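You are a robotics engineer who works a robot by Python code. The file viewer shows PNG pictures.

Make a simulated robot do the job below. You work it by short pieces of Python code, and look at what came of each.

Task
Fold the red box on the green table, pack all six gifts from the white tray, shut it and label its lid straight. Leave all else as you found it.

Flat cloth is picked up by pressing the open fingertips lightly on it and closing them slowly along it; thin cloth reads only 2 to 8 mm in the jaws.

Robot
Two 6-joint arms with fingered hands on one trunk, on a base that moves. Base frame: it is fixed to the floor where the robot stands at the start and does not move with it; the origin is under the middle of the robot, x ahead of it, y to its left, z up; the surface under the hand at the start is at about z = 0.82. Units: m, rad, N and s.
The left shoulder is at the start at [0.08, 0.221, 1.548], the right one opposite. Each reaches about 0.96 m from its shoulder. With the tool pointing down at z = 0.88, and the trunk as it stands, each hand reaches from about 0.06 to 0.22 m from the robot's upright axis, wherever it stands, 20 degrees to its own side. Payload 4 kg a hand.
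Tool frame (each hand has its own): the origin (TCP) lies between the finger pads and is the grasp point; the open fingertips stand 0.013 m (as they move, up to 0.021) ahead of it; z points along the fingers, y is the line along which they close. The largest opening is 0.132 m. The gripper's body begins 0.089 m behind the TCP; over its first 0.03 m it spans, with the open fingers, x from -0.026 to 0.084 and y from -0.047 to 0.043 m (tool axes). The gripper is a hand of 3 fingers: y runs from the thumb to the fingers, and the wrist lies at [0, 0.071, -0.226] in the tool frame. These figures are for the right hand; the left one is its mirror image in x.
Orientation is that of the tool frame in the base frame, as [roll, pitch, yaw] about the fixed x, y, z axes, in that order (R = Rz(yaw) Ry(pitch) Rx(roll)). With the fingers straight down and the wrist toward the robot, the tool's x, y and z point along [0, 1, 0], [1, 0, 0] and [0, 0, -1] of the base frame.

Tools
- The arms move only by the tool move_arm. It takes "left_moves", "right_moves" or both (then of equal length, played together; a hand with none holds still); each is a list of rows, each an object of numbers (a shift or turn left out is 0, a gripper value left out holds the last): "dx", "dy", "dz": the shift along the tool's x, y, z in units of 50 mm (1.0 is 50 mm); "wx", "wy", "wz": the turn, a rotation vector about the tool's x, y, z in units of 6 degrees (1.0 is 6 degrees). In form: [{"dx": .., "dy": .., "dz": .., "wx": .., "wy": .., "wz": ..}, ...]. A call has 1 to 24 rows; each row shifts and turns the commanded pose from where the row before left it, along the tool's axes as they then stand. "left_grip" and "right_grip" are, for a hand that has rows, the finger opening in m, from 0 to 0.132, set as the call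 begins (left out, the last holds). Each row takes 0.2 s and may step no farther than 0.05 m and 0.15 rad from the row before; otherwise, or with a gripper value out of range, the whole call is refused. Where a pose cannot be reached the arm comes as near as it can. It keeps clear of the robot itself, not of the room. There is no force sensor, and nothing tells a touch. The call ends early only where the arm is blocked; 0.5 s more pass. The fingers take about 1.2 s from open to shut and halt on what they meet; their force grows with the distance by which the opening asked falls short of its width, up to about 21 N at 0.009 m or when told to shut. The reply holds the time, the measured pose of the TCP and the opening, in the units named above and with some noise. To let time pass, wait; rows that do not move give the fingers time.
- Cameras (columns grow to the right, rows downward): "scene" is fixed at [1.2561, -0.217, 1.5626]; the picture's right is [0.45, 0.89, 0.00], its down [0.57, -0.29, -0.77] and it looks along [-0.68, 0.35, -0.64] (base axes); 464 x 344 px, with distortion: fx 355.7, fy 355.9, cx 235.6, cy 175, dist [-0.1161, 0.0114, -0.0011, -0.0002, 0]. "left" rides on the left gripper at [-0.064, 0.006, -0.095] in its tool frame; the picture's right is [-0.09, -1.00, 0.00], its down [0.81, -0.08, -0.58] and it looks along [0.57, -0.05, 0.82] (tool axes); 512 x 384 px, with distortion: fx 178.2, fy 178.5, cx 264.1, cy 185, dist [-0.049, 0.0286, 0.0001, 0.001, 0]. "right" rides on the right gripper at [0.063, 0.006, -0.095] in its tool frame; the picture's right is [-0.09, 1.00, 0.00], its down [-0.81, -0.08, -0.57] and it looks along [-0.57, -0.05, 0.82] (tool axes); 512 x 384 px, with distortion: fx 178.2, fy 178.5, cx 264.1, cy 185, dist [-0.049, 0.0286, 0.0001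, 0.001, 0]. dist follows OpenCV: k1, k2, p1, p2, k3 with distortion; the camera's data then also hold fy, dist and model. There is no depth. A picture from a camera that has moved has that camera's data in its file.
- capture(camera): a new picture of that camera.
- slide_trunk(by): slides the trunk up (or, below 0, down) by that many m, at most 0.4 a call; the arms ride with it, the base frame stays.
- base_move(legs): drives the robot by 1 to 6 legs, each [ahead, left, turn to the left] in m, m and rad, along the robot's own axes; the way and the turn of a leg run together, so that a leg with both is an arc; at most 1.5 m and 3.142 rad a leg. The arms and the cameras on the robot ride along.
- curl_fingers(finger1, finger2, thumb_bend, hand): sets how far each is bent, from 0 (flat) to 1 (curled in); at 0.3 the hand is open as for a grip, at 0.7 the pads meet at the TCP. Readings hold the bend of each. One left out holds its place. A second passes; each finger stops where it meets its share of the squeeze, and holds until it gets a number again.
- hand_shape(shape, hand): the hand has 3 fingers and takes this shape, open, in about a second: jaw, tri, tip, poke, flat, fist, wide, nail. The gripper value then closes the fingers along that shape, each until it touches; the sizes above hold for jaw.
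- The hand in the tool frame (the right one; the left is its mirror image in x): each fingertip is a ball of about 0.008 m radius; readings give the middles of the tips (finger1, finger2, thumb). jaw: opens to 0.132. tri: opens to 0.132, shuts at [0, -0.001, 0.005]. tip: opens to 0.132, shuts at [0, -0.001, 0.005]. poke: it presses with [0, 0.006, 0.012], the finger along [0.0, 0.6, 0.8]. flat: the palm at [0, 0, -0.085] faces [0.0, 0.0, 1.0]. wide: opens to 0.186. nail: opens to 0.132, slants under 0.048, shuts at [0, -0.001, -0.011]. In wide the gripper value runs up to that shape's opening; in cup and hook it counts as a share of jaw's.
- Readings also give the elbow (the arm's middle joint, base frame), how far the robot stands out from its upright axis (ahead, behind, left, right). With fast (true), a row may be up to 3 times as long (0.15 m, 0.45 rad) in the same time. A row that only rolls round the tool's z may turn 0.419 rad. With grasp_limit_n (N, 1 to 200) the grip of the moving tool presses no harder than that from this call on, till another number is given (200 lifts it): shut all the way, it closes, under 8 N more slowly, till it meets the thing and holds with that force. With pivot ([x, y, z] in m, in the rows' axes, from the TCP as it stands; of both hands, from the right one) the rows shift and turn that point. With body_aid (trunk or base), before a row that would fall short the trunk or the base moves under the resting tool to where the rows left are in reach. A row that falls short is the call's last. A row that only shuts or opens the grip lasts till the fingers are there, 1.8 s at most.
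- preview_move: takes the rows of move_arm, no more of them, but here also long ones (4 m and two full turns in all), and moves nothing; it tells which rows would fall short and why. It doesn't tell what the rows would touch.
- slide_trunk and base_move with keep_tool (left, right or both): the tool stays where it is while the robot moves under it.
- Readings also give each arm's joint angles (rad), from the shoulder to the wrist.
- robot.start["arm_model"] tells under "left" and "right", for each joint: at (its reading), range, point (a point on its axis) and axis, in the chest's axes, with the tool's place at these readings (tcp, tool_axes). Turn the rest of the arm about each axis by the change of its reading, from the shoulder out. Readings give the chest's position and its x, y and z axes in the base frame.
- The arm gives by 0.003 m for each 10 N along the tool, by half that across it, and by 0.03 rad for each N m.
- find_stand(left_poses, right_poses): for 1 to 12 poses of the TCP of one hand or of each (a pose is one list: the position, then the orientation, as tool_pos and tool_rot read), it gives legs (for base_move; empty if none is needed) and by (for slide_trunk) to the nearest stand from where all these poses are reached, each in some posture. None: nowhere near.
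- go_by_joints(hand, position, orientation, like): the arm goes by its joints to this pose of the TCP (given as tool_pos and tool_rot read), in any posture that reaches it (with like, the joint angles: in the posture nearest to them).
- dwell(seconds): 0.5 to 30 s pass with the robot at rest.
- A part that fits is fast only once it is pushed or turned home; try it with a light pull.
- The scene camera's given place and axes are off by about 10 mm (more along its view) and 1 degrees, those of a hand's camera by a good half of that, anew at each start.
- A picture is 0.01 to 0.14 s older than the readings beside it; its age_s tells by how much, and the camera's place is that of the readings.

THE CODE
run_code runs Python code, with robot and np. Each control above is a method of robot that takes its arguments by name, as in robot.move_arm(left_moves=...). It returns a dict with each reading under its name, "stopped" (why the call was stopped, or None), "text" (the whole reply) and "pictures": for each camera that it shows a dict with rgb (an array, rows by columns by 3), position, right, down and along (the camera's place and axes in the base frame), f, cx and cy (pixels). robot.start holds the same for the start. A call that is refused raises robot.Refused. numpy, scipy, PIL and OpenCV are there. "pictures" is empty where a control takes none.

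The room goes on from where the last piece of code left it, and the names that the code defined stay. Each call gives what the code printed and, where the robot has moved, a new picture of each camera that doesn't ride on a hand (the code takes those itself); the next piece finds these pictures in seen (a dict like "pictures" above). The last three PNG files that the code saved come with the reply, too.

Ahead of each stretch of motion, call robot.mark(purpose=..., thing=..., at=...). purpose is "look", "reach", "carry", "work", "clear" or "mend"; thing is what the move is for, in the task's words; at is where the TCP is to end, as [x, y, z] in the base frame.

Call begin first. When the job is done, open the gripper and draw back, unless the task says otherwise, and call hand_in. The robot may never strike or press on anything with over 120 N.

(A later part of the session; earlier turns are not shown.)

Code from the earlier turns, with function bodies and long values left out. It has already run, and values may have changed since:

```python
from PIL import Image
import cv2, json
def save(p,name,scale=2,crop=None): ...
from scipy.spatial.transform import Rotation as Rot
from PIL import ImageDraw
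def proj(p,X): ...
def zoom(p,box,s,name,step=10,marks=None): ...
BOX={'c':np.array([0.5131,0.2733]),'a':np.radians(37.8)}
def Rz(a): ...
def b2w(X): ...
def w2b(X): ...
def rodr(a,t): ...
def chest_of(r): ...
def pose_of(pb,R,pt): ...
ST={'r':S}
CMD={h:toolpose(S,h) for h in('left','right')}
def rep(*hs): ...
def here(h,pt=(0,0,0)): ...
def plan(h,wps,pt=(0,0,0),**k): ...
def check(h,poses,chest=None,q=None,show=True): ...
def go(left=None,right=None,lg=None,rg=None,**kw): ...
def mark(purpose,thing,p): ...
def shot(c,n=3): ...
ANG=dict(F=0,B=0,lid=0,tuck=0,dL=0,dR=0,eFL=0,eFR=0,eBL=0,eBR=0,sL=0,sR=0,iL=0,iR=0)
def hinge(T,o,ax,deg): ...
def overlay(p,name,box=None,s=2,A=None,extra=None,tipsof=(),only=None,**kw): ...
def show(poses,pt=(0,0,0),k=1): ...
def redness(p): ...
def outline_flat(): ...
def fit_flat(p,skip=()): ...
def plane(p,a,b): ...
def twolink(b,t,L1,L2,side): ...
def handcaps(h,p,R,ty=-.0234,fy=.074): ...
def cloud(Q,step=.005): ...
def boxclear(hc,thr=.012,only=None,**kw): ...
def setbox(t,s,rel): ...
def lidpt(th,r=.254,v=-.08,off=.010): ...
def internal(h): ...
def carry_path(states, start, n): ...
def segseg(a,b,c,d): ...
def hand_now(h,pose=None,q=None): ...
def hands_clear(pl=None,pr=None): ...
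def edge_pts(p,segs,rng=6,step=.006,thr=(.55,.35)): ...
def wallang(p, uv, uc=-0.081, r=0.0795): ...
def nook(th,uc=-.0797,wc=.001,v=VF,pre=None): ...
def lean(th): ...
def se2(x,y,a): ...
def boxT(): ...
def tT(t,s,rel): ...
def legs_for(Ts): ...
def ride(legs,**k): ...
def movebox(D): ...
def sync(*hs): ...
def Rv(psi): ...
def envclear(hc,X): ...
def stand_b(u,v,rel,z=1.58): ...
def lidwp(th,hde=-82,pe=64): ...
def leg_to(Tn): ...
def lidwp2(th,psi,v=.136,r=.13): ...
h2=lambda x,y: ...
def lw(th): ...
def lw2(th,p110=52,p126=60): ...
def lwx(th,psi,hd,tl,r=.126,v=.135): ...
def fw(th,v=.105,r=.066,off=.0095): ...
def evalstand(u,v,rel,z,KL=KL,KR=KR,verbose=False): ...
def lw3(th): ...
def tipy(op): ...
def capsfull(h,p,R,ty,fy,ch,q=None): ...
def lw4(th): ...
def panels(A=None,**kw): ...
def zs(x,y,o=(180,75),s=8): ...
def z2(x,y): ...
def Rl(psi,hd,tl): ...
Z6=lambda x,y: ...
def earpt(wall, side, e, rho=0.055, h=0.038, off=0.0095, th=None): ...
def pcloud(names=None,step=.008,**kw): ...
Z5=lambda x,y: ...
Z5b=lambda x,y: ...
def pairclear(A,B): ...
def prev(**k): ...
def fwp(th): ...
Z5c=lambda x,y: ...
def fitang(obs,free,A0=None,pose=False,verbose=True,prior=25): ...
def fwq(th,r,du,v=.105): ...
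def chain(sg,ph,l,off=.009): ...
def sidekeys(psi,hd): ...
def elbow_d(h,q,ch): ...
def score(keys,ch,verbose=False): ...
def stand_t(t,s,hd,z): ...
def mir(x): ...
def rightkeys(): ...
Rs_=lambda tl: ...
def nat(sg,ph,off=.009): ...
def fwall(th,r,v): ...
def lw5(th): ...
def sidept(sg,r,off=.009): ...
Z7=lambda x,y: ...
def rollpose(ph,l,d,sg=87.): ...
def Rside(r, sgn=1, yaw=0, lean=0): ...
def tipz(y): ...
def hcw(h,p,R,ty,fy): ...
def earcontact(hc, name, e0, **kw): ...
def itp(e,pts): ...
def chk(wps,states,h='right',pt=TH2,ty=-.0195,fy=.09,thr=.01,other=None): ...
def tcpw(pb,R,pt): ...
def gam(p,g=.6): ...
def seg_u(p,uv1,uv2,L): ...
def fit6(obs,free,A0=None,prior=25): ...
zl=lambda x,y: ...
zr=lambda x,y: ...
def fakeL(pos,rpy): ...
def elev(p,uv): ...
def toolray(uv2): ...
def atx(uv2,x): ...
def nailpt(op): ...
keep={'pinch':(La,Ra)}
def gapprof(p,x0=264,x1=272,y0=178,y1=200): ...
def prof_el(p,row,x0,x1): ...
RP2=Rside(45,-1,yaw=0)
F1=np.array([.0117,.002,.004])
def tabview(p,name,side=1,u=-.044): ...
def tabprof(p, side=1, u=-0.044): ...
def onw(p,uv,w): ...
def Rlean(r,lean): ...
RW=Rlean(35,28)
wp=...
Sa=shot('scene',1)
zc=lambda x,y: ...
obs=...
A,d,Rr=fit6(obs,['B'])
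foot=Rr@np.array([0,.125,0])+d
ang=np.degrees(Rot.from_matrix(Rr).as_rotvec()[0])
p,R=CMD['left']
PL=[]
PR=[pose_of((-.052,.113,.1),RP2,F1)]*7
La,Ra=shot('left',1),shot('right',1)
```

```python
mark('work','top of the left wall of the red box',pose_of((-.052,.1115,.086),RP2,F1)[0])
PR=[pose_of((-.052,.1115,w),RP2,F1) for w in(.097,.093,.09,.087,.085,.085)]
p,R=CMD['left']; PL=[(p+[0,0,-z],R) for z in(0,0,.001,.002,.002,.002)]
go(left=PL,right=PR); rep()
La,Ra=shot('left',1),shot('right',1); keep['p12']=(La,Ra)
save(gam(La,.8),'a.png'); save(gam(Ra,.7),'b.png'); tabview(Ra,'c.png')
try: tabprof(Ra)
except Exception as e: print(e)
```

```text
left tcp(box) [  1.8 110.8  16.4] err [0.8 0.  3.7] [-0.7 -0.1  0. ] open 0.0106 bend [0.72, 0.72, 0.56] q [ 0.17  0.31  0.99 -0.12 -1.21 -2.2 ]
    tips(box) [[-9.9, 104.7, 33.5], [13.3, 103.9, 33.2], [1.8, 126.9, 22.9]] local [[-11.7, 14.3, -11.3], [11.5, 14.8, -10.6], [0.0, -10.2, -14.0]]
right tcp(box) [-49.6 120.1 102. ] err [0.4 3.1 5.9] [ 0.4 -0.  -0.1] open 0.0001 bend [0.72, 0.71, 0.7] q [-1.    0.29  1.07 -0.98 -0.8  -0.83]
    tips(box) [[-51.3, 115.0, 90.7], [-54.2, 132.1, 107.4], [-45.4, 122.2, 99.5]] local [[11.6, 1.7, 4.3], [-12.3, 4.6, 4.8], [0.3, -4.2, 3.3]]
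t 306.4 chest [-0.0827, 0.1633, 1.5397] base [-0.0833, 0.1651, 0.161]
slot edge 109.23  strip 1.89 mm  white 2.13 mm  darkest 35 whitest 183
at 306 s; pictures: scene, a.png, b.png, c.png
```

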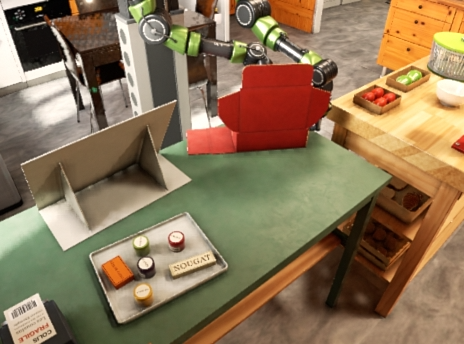

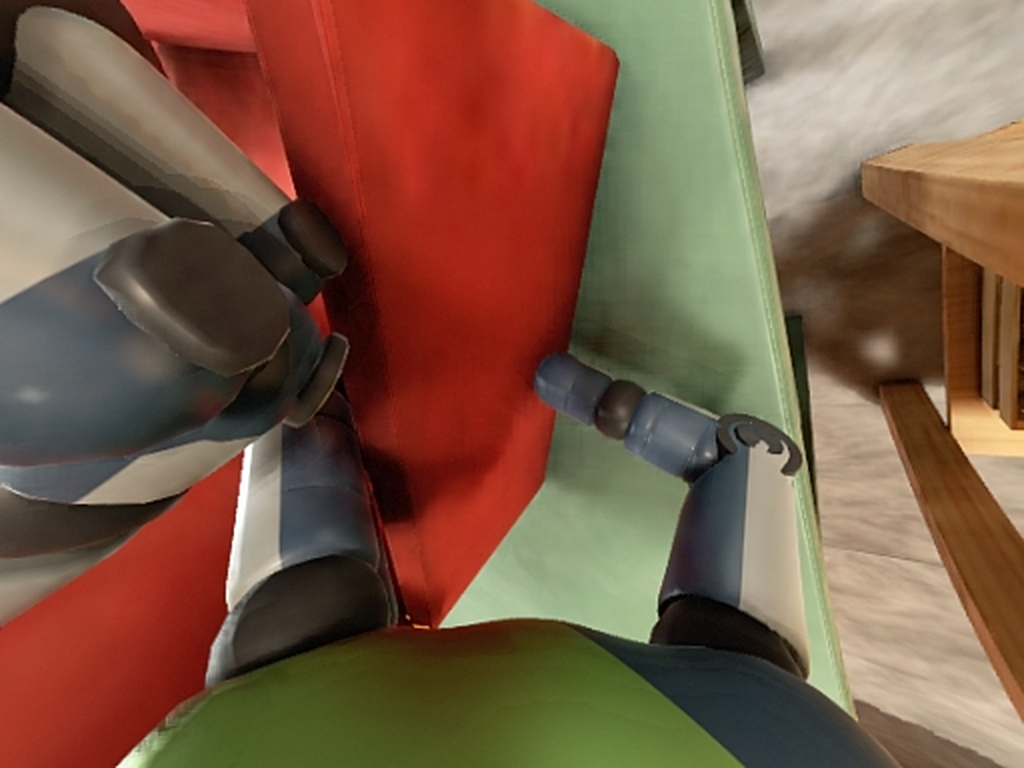

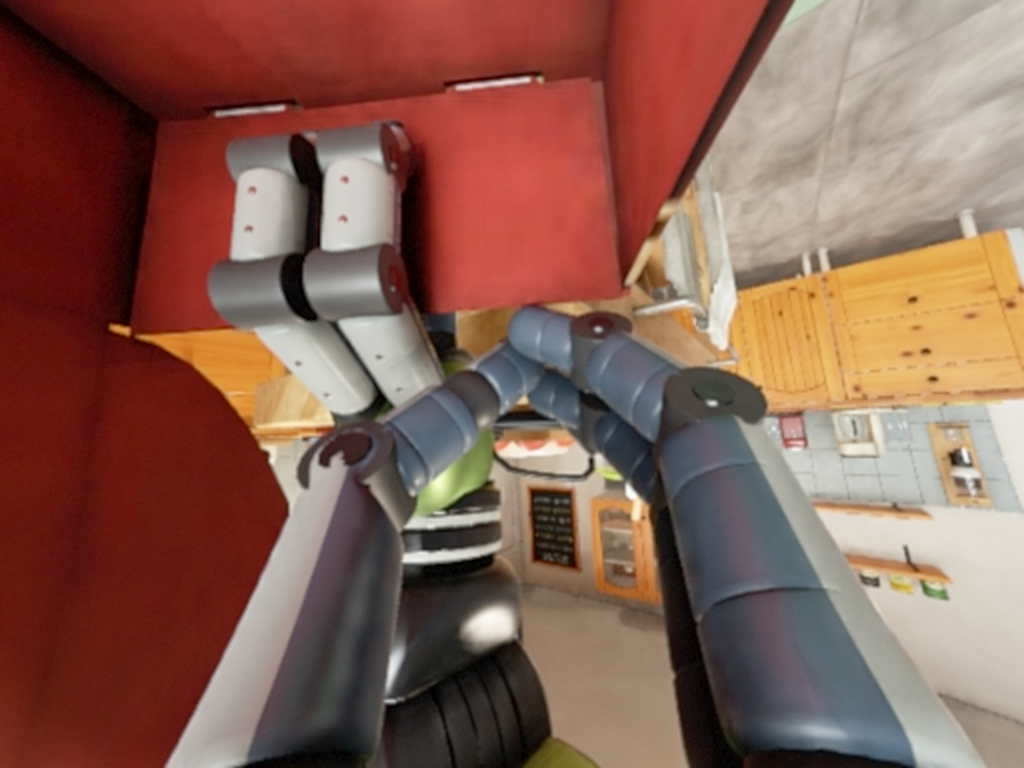

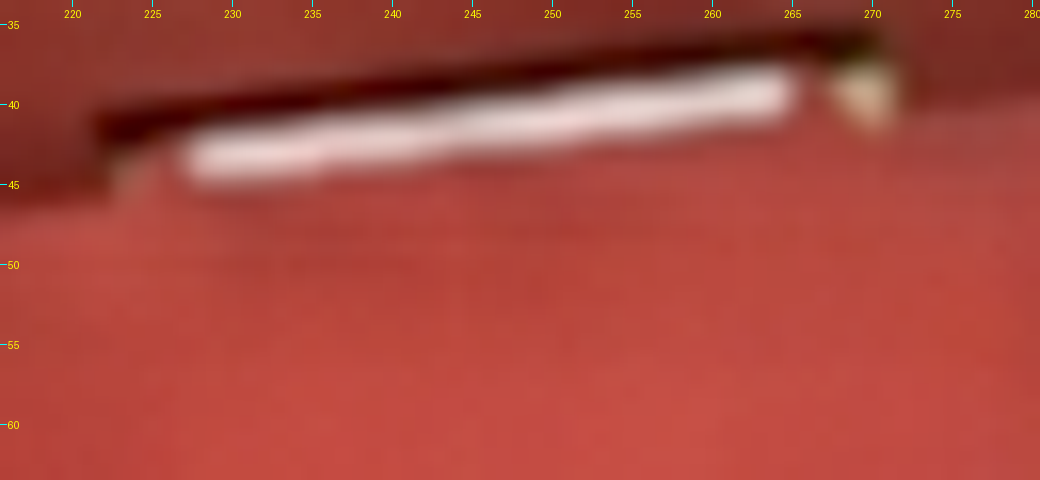

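```python
def spine_w(p,row=12):
    im=p['rgb'].astype(np.float32)
    c=w2b(p['position']); els=np.arange(5,45,.05); out=[]
    for e in els:
        X=np.array([[c[0]+du,c[1]-.06*np.cos(np.radians(e)),c[2]-.06*np.sin(np.radians(e))] for du in np.linspace(-.004,.006,21)])
        uv=proj(p,b2w(X)).astype(np.float32); out.append(cv2.remap(im,uv[None,:,0],uv[None,:,1],cv2.INTER_LINEAR)[0].mean(0))
    return c,els,np.array(out)
ks=['pinch','press','look','p2','p3','p4','p5','p6','p7','p8','p9','p11','p12']
im=Image.new('RGB',(1100,80*len(ks)),'white'); dr=ImageDraw.Draw(im)
for k,nm in enumerate(ks):
    p=keep[nm][0]; c,els,v=spine_w(p)
    # the fold: steepest fall of green near the expected place
    e0=np.degrees(np.arctan2(c[2]-.082,c[1]-(.124 if nm not in('p11','p12') else .120)))
    g=np.gradient(cv2.GaussianBlur(v[:,1:2],(1,9),0)[:,0]); m=(abs(els-e0)<4); ef=els[m][g[m].argmin()]
    sel=(els>ef-8)&(els<ef+2); strip=np.clip((v[sel]/255)**.8*255*1.15,0,255).astype(np.uint8)[None].repeat(60,0)
    im.paste(Image.fromarray(strip).resize((1000,60),Image.BICUBIC),(90,80*k)); dr.text((2,80*k+10),nm+'\nef %.1f'%ef,fill='black')
    for j in range(11): dr.text((90+100*j-5,80*k+62),str(j-8),fill='black')
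    print(nm,np.round(c*1000,1),round(ef,2))
im.save('a.png')
```

```text
pinch [-63.4 179.8 112.1] 25.85
press [-67.2 186.2  99.3] 16.65
look [-65.9 186.2  99.4] 17.05
p2 [-66.1 186.   99.5] 12.45
p3 [-66.1 185.7  99.6] 12.5
p4 [-67.5 183.  102.2] 19.4
p5 [-67.1 184.  101.7] 19.0
p6 [-66.8 183.3 100.9] 13.75
p7 [-66.8 183.4 101.1] 14.05
p8 [-68.4 182.4 101.6] 18.15
p9 [-67.9 183.2 100.9] 14.05
p11 [-67.9 163.3 112.1] 34.2
p12 [-68.1 163.6 111.8] 33.9
at 306 s; pictures: a.png
```

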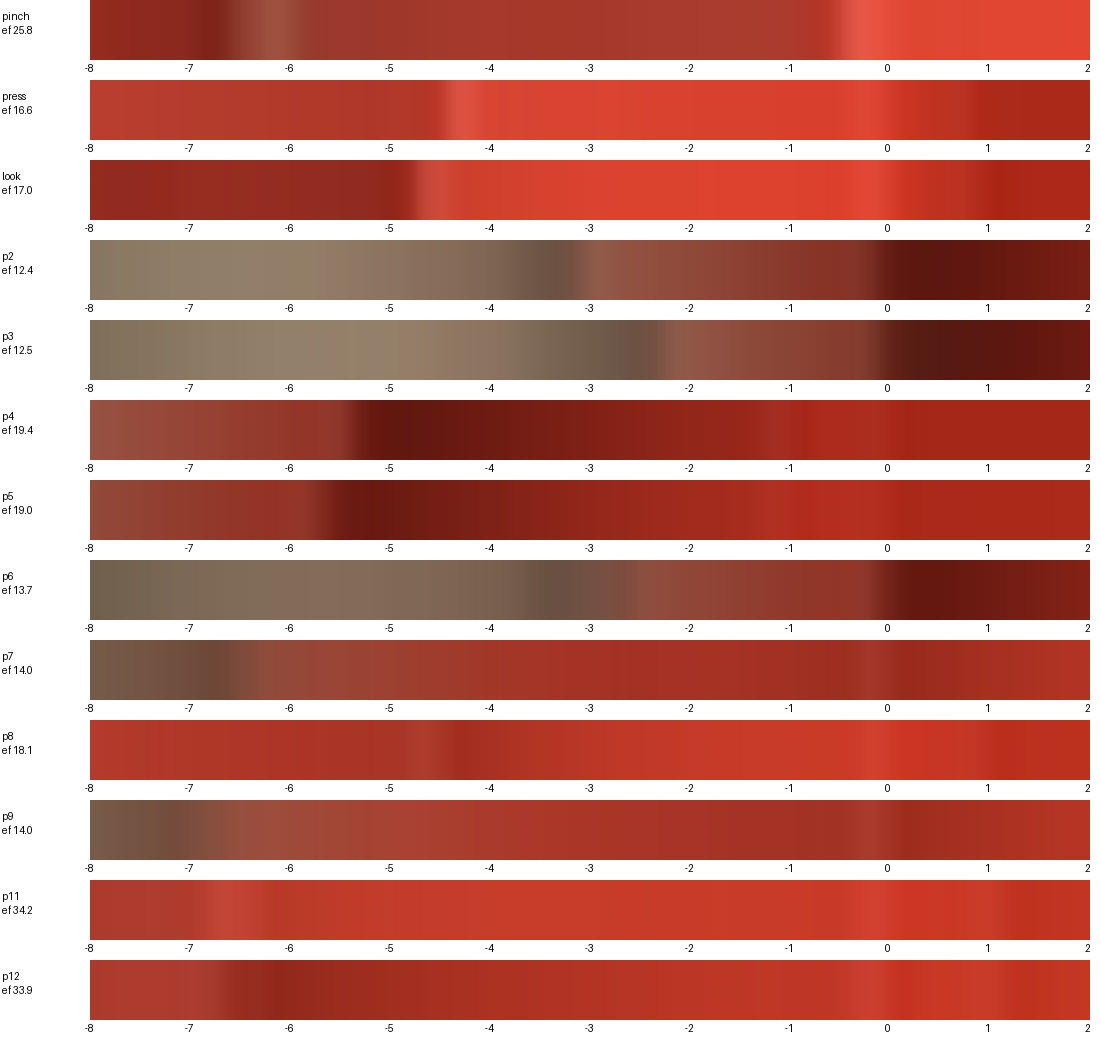

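```python
go(left=[CMD['left']]*6,grasp_limit_n=3); rep()
La,Ra=shot('left',1),shot('right',1); keep['p13']=(La,Ra)
save(gam(La,.8),'a.png'); save(gam(Ra,.7),'b.png'); tabview(Ra,'c.png')
try: tabprof(Ra)
except Exception as e: print(e)
```

```text
left tcp(box) [  1.4 111.4  15.4] err [0.4 0.6 2.7] [-0.9 -0.1  0. ] open 0.011 bend [0.71, 0.71, 0.56] q [ 0.17  0.31  0.98 -0.12 -1.21 -2.2 ]
    tips(box) [[-10.3, 105.3, 32.6], [12.9, 104.5, 32.3], [1.0, 126.7, 20.9]] local [[-11.7, 14.3, -11.3], [11.5, 14.8, -10.6], [-0.4, -10.0, -12.7]]
right tcp(box) [-49.9 119.4 101.9] err [0.1 2.5 5.8] [ 0.4  0.1 -0.1] open 0.0001 bend [0.72, 0.71, 0.7] q [-1.    0.29  1.06 -0.98 -0.8  -0.83]
    tips(box) [[-53.0, 113.5, 90.2], [-54.5, 131.5, 107.3], [-45.7, 121.6, 99.4]] local [[12.5, 3.1, 4.0], [-12.3, 4.6, 4.8], [0.3, -4.2, 3.3]]
t 307.8 chest [-0.0816, 0.1625, 1.5391] base [-0.0832, 0.1651, 0.161]
slot edge 111.31  strip 1.84 mm  white 2.16 mm  darkest 41 whitest 187
at 308 s; pictures: scene, a.png, b.png, c.png
```

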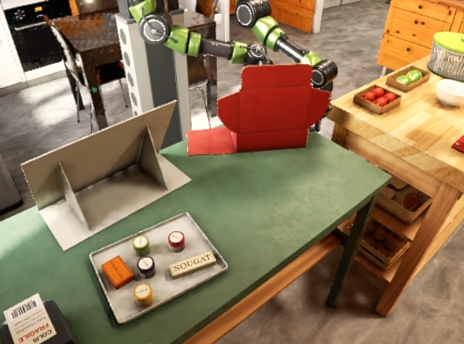

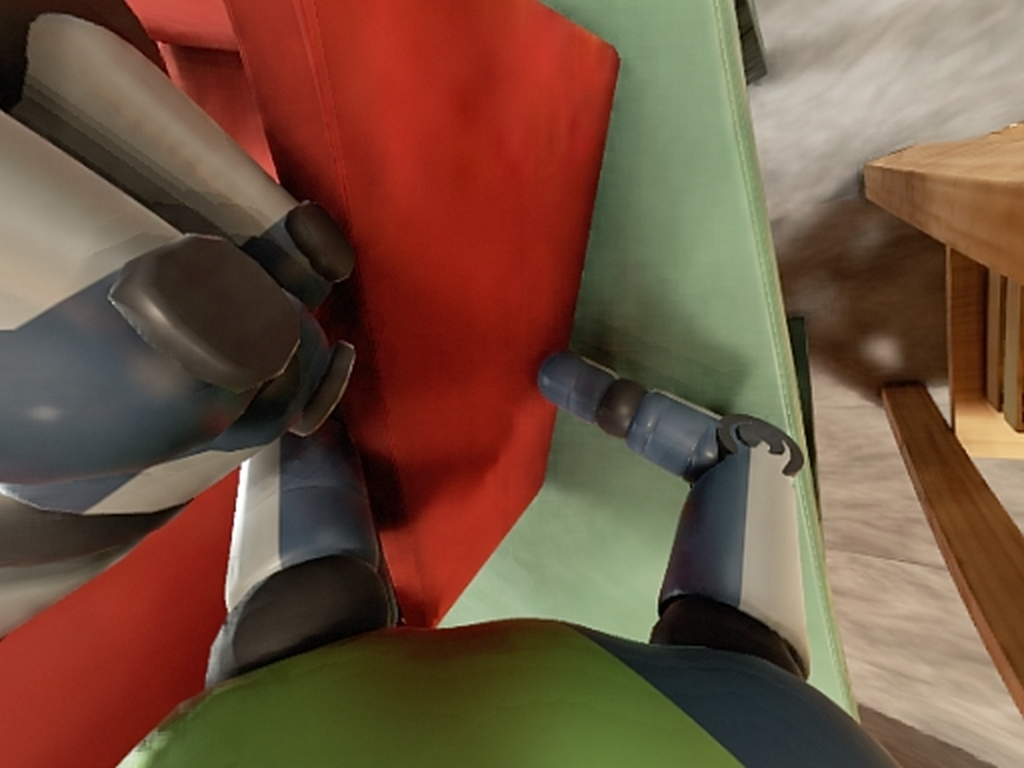

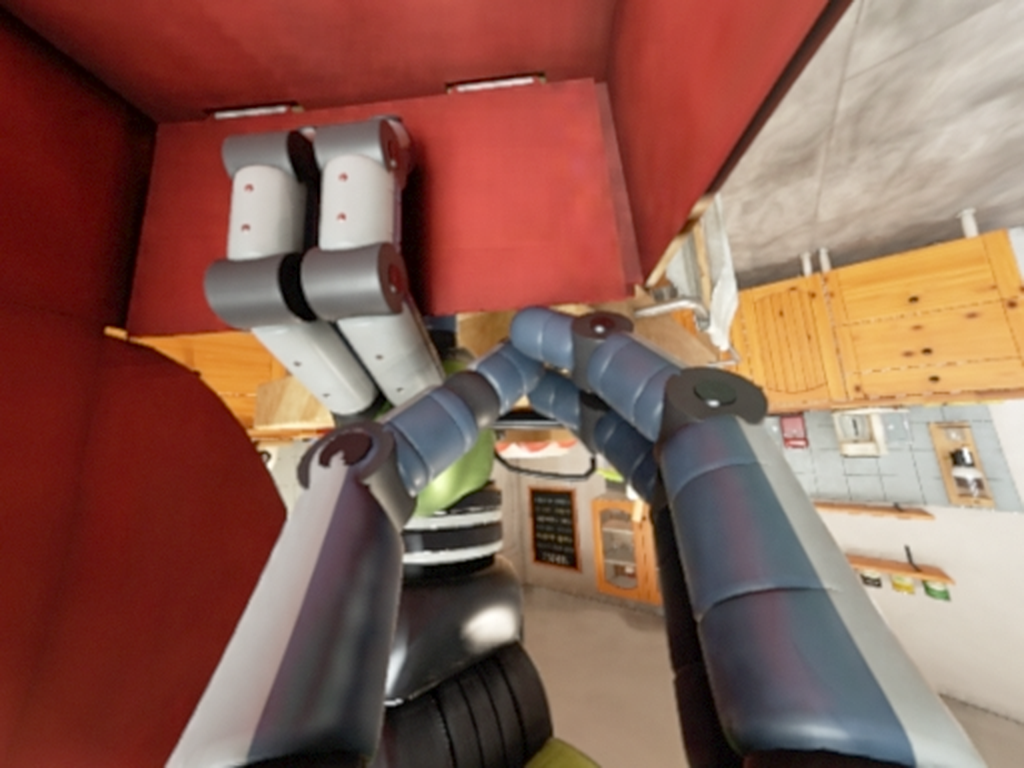

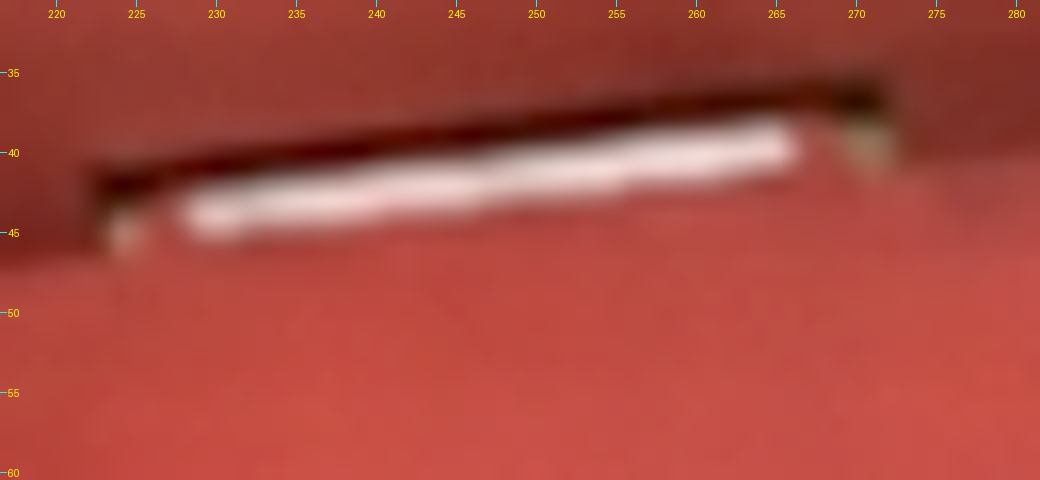

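```python
Ra=keep['p13'][1]
print('slots',onw(Ra,[(222.5,40.2),(271.8,35.3),z2(207,112),z2(296,102)],.003))
ch=chest_of(ST['r']); LH=hand_now('left'); ANG.update(F=89,B=88.5)
RC=Rlean(42,19); OPC=.030; TC=np.array([0,-tipy(OPC),.0045]); FC=np.array([.012,tipy(OPC),.006])
p,R=pose_of((-.0505,.111,.093),RC,TC)
print('finger0',np.round(w2b(p+R@FC)*1000,1),'finger1',np.round(w2b(p+R@(FC*[-1,1,1]))*1000,1),'cam',np.round(w2b(p+R@[.068,.005,-.109])*1000,1))
hc=hcw('right',p,R,-tipy(OPC),tipy(OPC)); c2,q=capsfull('right',p,R,-.02,.02,ch); hc['wrist']=c2['wrist']; hc['fore']=c2['fore']; print(np.round(q,2),boxclear(hc,.012),pairclear(hc,LH))
```

```text
slots [[-26.4 111.    3. ]
 [-60.4 111.6   3. ]
 [ 62.  112.8   3. ]
 [ 28.5 112.2   3. ]]
finger0 [-92.  103.1  69.1] finger1 [-97.2 120.9  84.2] cam [-90.1 -15.5 120.5]
[-1.15  0.35  0.86 -1.39 -1.   -0.61] [('f0b', 'F', 2), ('f1b', 'F', 7), ('th2', 'eFL', 10), ('f1b', 'eFL', 8), ('th2', 'sL', 10), ('f1b', 'sL', 6), ('th2', 'iL', 6), ('f0b', 'iL', 12), ('f1b', 'iL', 9)] (0.018, 'wrist', 'fore')
at 308 s; pictures: none, as the robot has not moved
```

```python
BOX['c']=b2w([.001,-.0043,0])[:2]
t0=w2b(here('right',TC)[0]); print(np.round(t0*1000,1))
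wp=[(t0+[0,0,.012],RP2),((-.05,.117,.113),Rlean(44,6)),((-.061,.116,.108),Rlean(42,17)),((-.061,.116,.099),RC)]
PR=plan('right',wp,pt=TC,v=.012,w=.08,smooth=1); PR+=[pose_of((u,.116,.098),RC,TC) for u in(-.057,-.053,-.0505,-.0505)]
check('right',PR); print(len(PR))
for p,R in PR: print(np.round(w2b(p+R@TC)*1000),np.round(w2b(p+R@FC)*1000),boxclear(hcw('right',p,R,-tipy(OPC),tipy(OPC)),.004,F=85.5),pairclear(hcw('right',p,R,-tipy(OPC),tipy(OPC)),LH)[0])
```

```text
[-27.5 124.4  92.9]
right 12 rows: ik err 0.0000 margin 0.69 max step 0.09 stand clear 0.250 (row 0) min|q6| 0.80 end q [-1.15  0.34  0.88 -1.38 -1.   -0.64]
12
[-28. 124.  99.] [-75. 117.  89.] [('f0b', 'sL', 4), ('f0b', 'iL', 1)] -0.004
[-32. 123. 105.] [-79. 116.  95.] [] 0.002
[-40. 120. 109.] [-87. 113.  97.] [] 0.002
[-49. 118. 112.] [-95. 110.  97.] [] 0.0
[-55. 117. 111.] [-99. 109.  93.] [] 0.002
[-58. 116. 108.] [-101.  108.   87.] [] 0.009
[-60. 116. 104.] [-102.  108.   81.] [] 0.018
[-61. 116.  99.] [-102.  108.   75.] [] 0.024
[-57. 116.  98.] [-98. 108.  74.] [('f0b', 'F', 3)] 0.025
[-53. 116.  98.] [-94. 108.  74.] [('f0b', 'F', -1)] 0.022
[-51. 116.  98.] [-92. 108.  74.] [('f0b', 'F', -3)] 0.02
[-51. 116.  98.] [-92. 108.  74.] [('f0b', 'F', -3)] 0.02
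at 308 s; pictures: none, as the robot has not moved
```

```python
mark('reach','front wall and top of the left wall of the red box',pose_of((-.0505,.116,.098),RC,TC)[0])
wp=[(t0+[-.003,0,.013],RP2),((-.05,.117,.114),Rlean(44,6)),((-.06,.116,.113),Rlean(43,13))]
P1=plan('right',wp,pt=TC,v=.014,w=.08,smooth=1)
go(left=[CMD['left']]*len(P1),right=P1,lg=.0148,grasp_limit_n=200)
P2=plan('right',[((-.062,.116,.108),Rlean(42,17)),((-.062,.116,.099),RC)],pt=TC,n=4); P2+=[pose_of((u,.116,.098),RC,TC) for u in(-.058,-.054,-.0505,-.0505)]
go(right=P2,rg=OPC); rep()
La,Ra=shot('left',1),shot('right',1); keep['p14']=(La,Ra)
save(gam(La,.8),'a.png'); overlay(gam(Ra,.7),'b.png',s=2,only=['F','iL','base']); tabview(Ra,'c.png')
```

```text
left tcp(box) [  0.2 114.7  13.4] err [ 0.2 -0.4  0.7] [-1.2  0.1 -0. ] open 0.0148 bend [0.7, 0.7, 0.54] q [ 0.17  0.31  0.98 -0.11 -1.21 -2.2 ]
    tips(box) [[-12.3, 106.7, 31.3], [12.7, 107.1, 31.1], [0.1, 132.4, 17.7]] local [[-12.5, 16.4, -10.8], [12.5, 15.9, -10.9], [-0.1, -12.6, -13.1]]
right tcp(box) [-73.1 113.5  92.3] err [ 0.7  0.5 -1.2] [-0.3  0.3 -0.2] open 0.0301 bend [0.6, 0.61, 0.61] q [-1.15  0.33  0.91 -1.37 -1.01 -0.65]
    tips(box) [[-92.0, 107.5, 73.7], [-95.7, 126.4, 88.8], [-48.7, 116.0, 96.6]] local [[12.2, 23.9, 4.6], [-12.3, 22.6, 5.6], [0.6, -24.4, 4.5]]
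t 311.9 chest [-0.0803, 0.1641, 1.5409] base [-0.0832, 0.1651, 0.161]
at 312 s; pictures: scene, a.png, b.png, c.png
```

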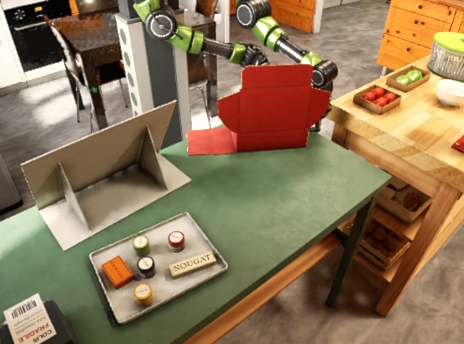

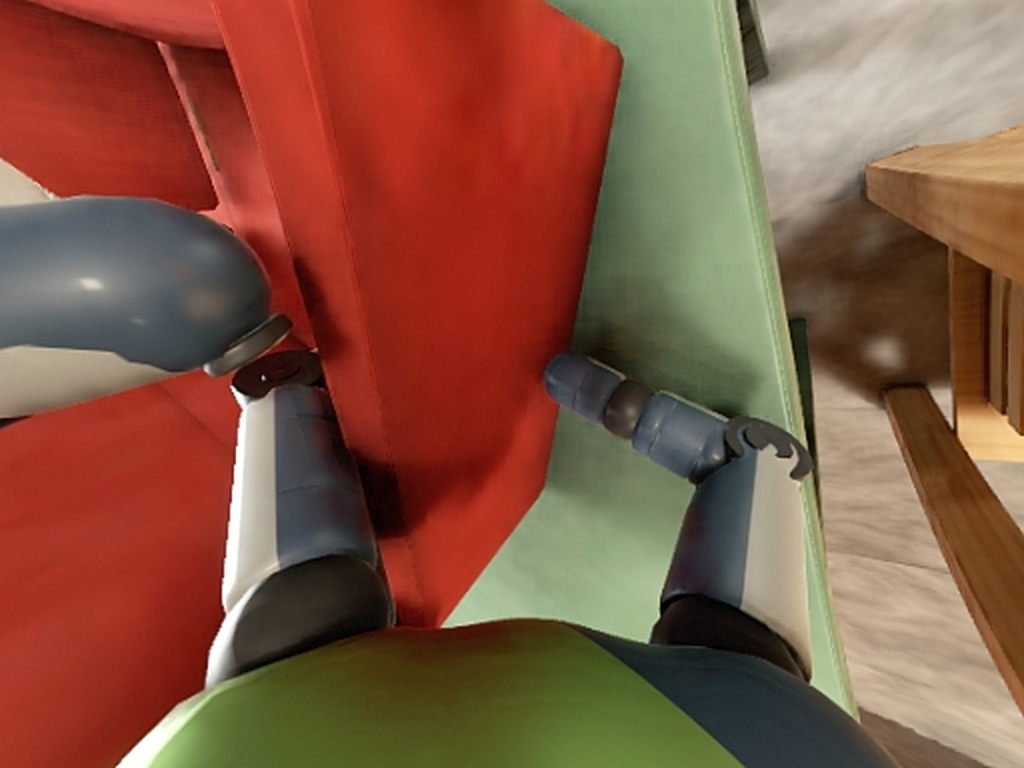

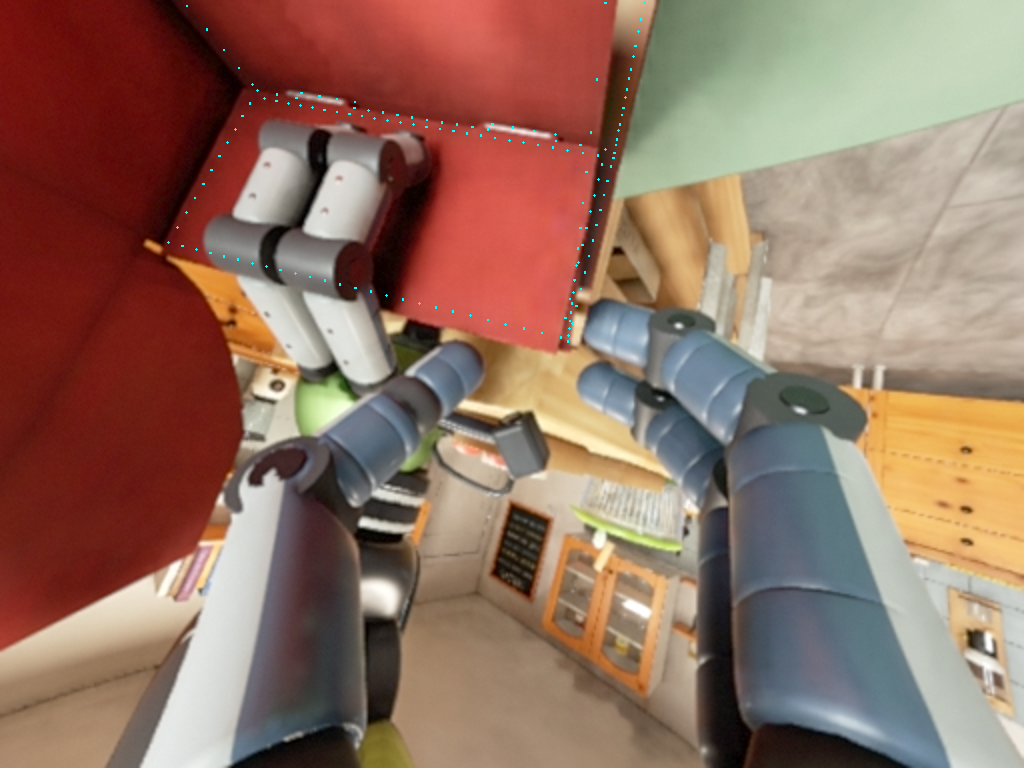

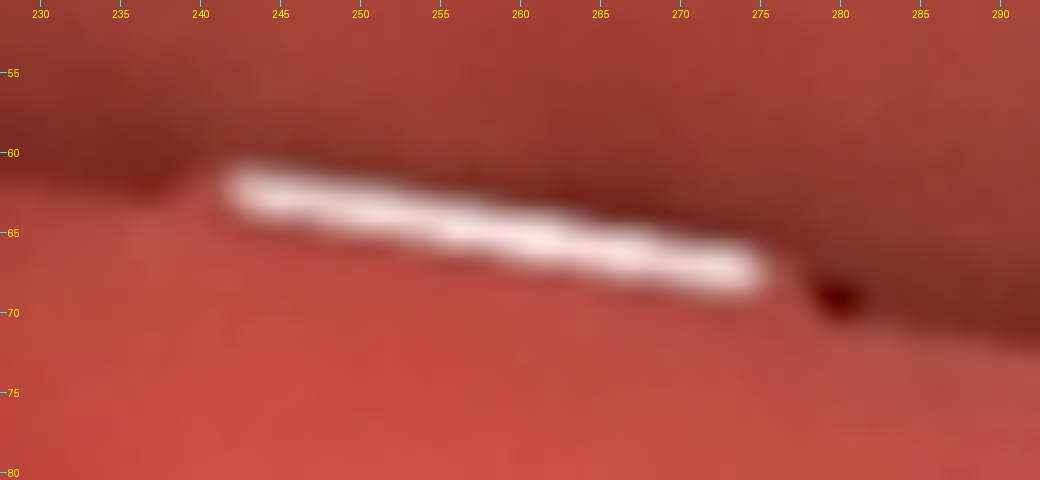

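```python
go(left=[CMD['left']]*5,lg=.0136); rep('left')
Ra=shot('right',3); keep['p15']=(La,Ra); tabview(Ra,'c.png'); tabprof(Ra); tabprof(keep['p14'][1])
```

```text
left tcp(box) [  0.1 114.6  13.2] err [ 0.1 -0.5  0.5] [-1.2  0.1 -0. ] open 0.0131 bend [0.72, 0.72, 0.52] q [ 0.17  0.31  0.98 -0.12 -1.21 -2.2 ]
    tips(box) [[-11.7, 108.1, 29.7], [11.7, 108.3, 30.0], [0.5, 133.7, 14.6]] local [[-11.8, 14.3, -10.5], [11.6, 14.3, -10.9], [0.4, -15.4, -11.4]]
t 313.5 chest [-0.0801, 0.1642, 1.5409] base [-0.0832, 0.1651, 0.161]
slot edge 116.44  strip 2.25 mm  white 2.45 mm  darkest 95 whitest 181
slot edge 113.61  strip 2.48 mm  white 2.42 mm  darkest 89 whitest 201
at 314 s; pictures: scene, c.png
```

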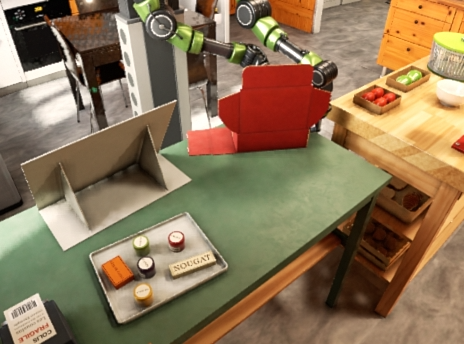

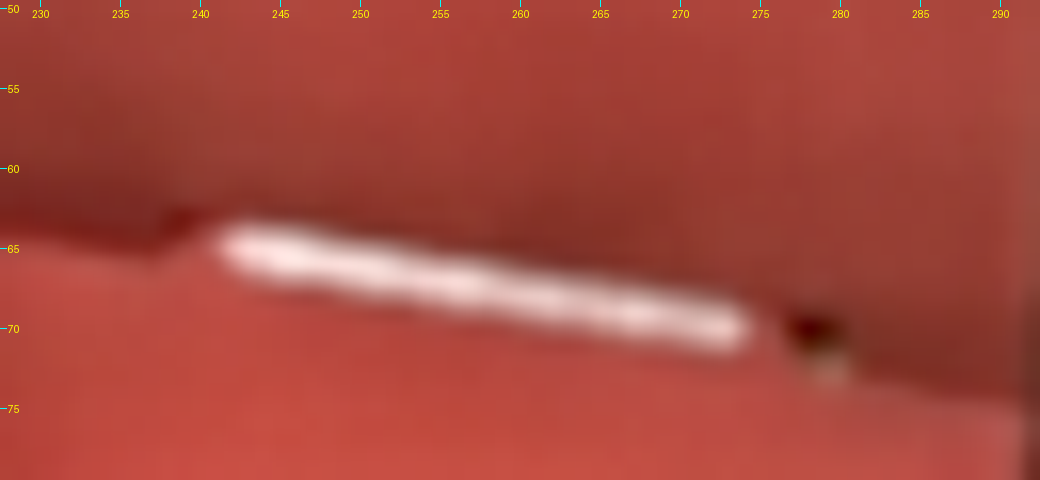

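```python
go(left=[CMD['left']]*5,lg=.0124); rep('left')
La,Ra=shot('left',1),shot('right',3); keep['p16']=(La,Ra); save(gam(La,.8),'a.png'); tabview(Ra,'c.png'); tabprof(Ra)
```

```text
left tcp(box) [  0.2 114.5  13.2] err [ 0.1 -0.6  0.5] [-1.2  0.1 -0. ] open 0.0129 bend [0.72, 0.72, 0.52] q [ 0.17  0.31  0.98 -0.12 -1.21 -2.2 ]
    tips(box) [[-11.6, 108.0, 29.7], [11.8, 108.2, 30.0], [0.2, 133.4, 15.6]] local [[-11.8, 14.3, -10.5], [11.6, 14.3, -10.9], [0.0, -14.7, -12.1]]
t 314.7 chest [-0.0801, 0.1642, 1.5409] base [-0.0832, 0.1651, 0.161]
slot edge 115.93  strip 2.51 mm  white 2.51 mm  darkest 93 whitest 183
at 315 s; pictures: scene, a.png, c.png
```

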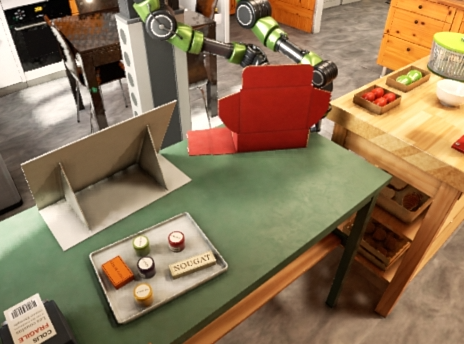

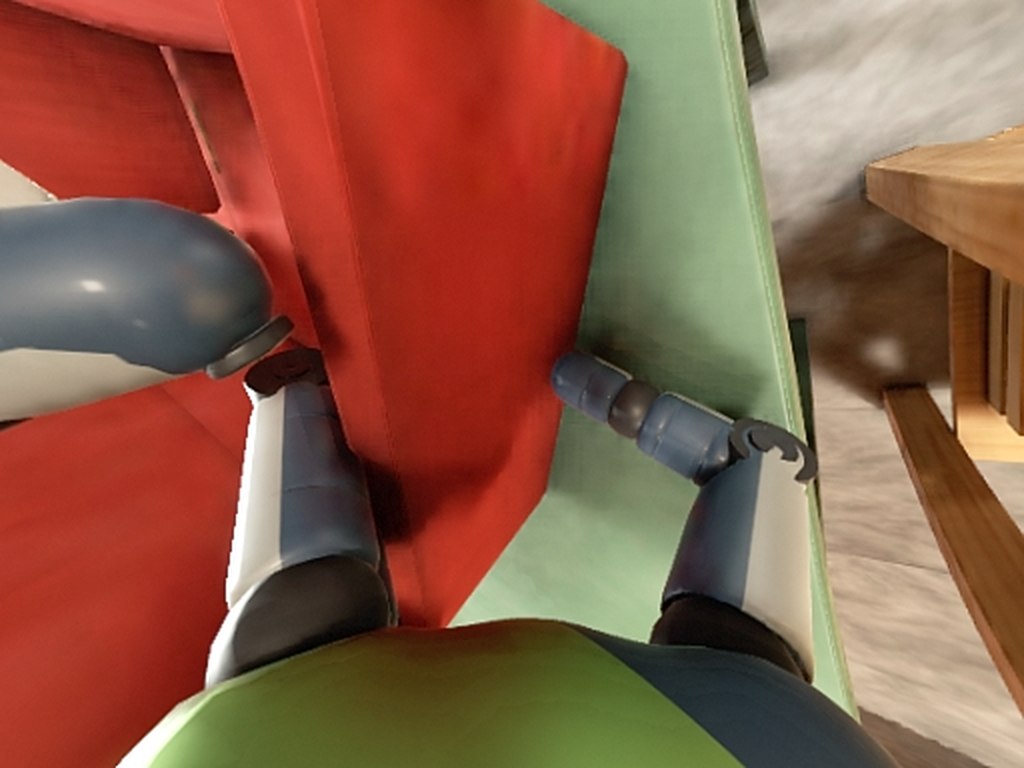

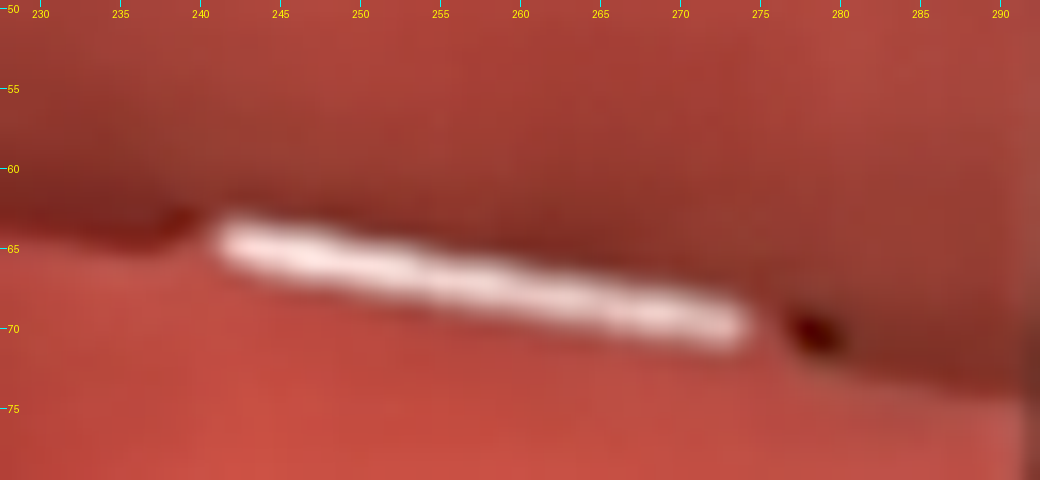

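```python
go(left=[CMD['left']]*4,lg=0.0,grasp_limit_n=3); rep('left')
La,Ra=shot('left',1),shot('right',3); keep['p17']=(La,Ra); save(gam(La,.8),'a.png'); tabview(Ra,'c.png'); tabprof(Ra)
```

```text
left tcp(box) [  0.2 114.6  13.2] err [ 0.2 -0.5  0.5] [-1.2  0.1 -0. ] open 0.0128 bend [0.72, 0.72, 0.53] q [ 0.17  0.31  0.98 -0.12 -1.21 -2.2 ]
    tips(box) [[-11.6, 108.2, 29.7], [11.8, 108.4, 30.0], [0.2, 133.5, 15.6]] local [[-11.8, 14.3, -10.5], [11.6, 14.3, -10.9], [0.0, -14.7, -12.1]]
t 315.7 chest [-0.0801, 0.1642, 1.5409] base [-0.0832, 0.1651, 0.161]
slot edge 116.51  strip 2.28 mm  white 2.44 mm  darkest 93 whitest 177
at 316 s; pictures: scene, a.png, c.png
```

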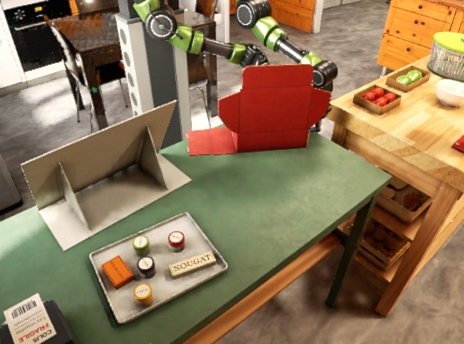

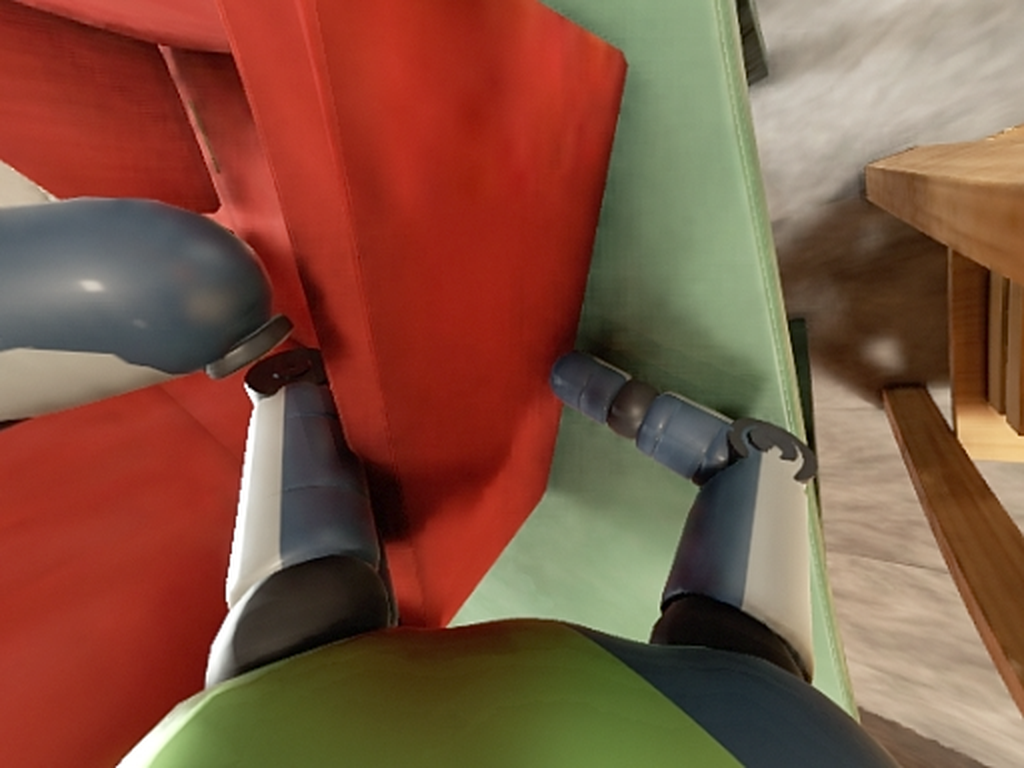

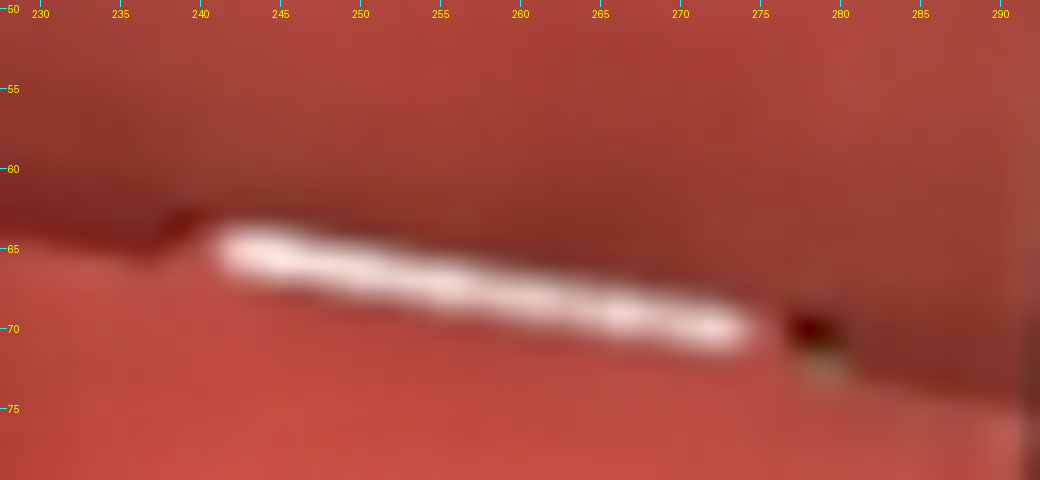

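```python
go(left=[CMD['left']]*5,lg=.0108,grasp_limit_n=6); rep('left')
La,Ra=shot('left',1),shot('right',3); keep['p18']=(La,Ra); save(gam(La,.8),'a.png'); tabview(Ra,'c.png'); tabprof(Ra)
```

```text
left tcp(box) [  0.2 114.6  13.2] err [ 0.2 -0.5  0.5] [-1.1  0.1 -0. ] open 0.0126 bend [0.72, 0.72, 0.53] q [ 0.17  0.31  0.98 -0.12 -1.21 -2.2 ]
    tips(box) [[-11.6, 108.1, 29.7], [11.8, 108.3, 30.0], [0.2, 133.5, 15.6]] local [[-11.8, 14.3, -10.5], [11.6, 14.3, -10.9], [0.0, -14.7, -12.1]]
t 316.9 chest [-0.0801, 0.1642, 1.5409] base [-0.0832, 0.1651, 0.161]
slot edge 117.15  strip 1.94 mm  white 2.40 mm  darkest 96 whitest 176
at 317 s; pictures: scene, a.png, c.png
```

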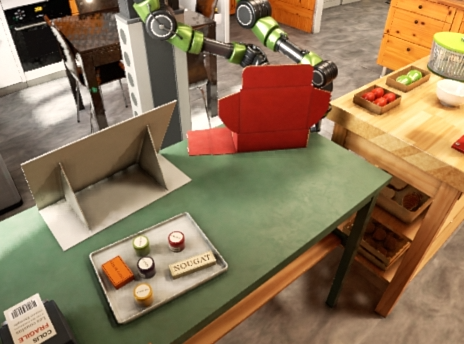

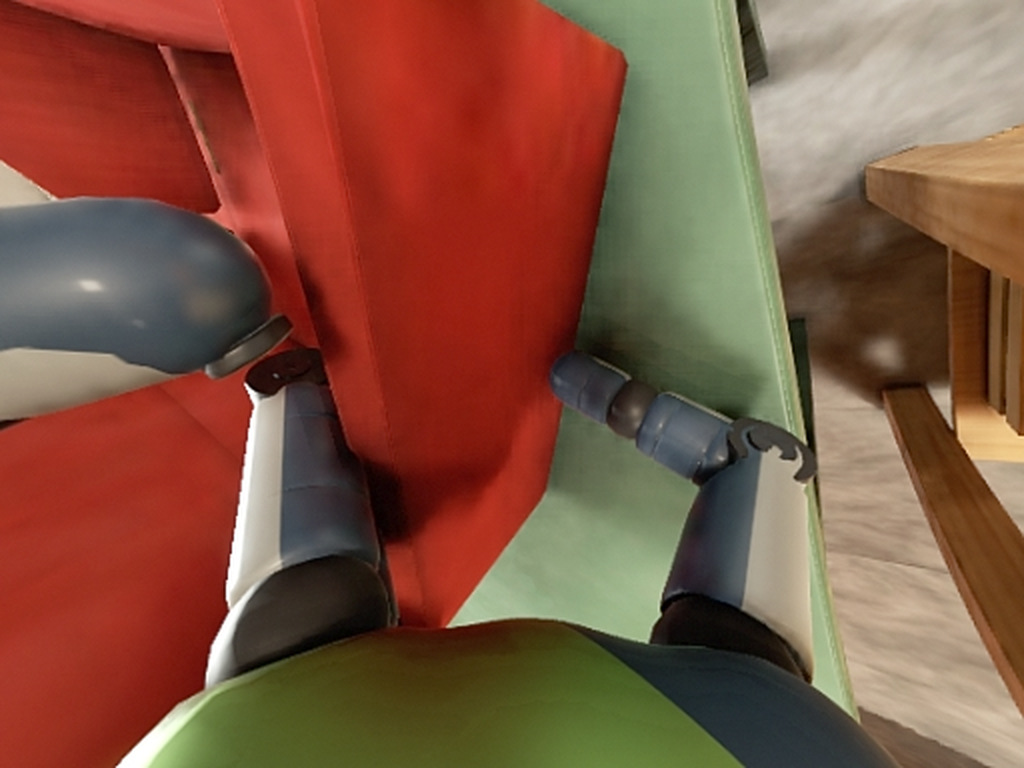

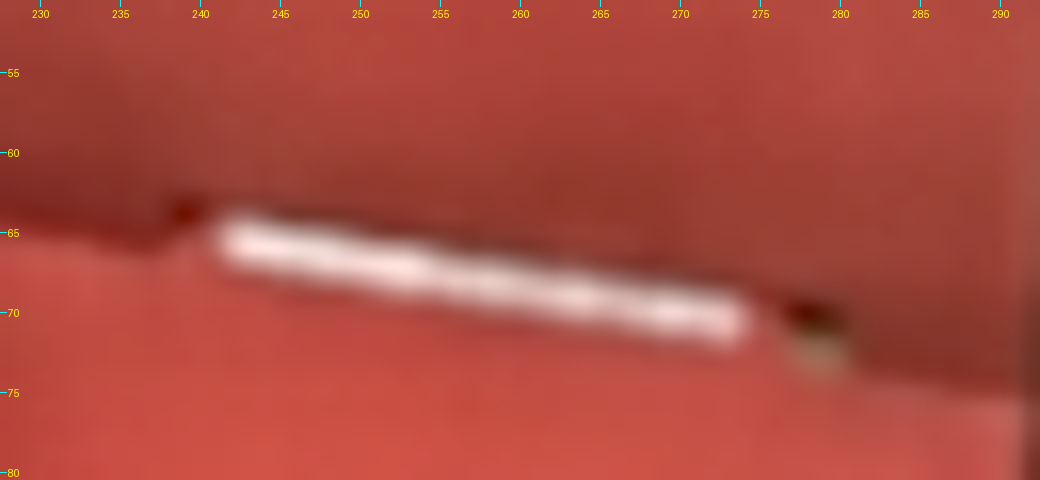

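```python
import inspect
pS=shot('scene'); pR=shot('right'); pL=shot('left')
rep()
zoom(gam(pR,.7),(0,0,512,384),2,'a.png',step=50)
tabview(pR,'b.png'); tabprof(pR)
zoom(gam(pS,.8),(0,0,464,344),2,'c.png',step=50)
```

```text
left tcp(box) [  0.2 114.6  13.2] err [ 0.2 -0.5  0.5] [-1.1  0.1 -0. ] open 0.0126 bend [0.72, 0.72, 0.53] q [ 0.17  0.31  0.98 -0.12 -1.21 -2.2 ]
    tips(box) [[-11.6, 108.1, 29.7], [11.8, 108.3, 30.0], [0.2, 133.5, 15.6]] local [[-11.8, 14.3, -10.5], [11.6, 14.3, -10.9], [0.0, -14.7, -12.1]]
right tcp(box) [-73.1 113.6  92.2] err [ 0.7  0.6 -1.3] [-0.2  0.2 -0.2] open 0.0293 bend [0.61, 0.61, 0.61] q [-1.15  0.33  0.91 -1.37 -1.01 -0.65]
    tips(box) [[-91.5, 107.9, 73.2], [-95.8, 126.5, 88.7], [-48.8, 116.1, 96.5]] local [[12.3, 23.5, 5.2], [-12.3, 22.6, 5.6], [0.6, -24.4, 4.5]]
t 316.9 chest [-0.0801, 0.1642, 1.5409] base [-0.0832, 0.1651, 0.161]
slot edge 117.16  strip 1.93 mm  white 2.40 mm  darkest 89 whitest 165
at 317 s; pictures: a.png, b.png, c.png
```

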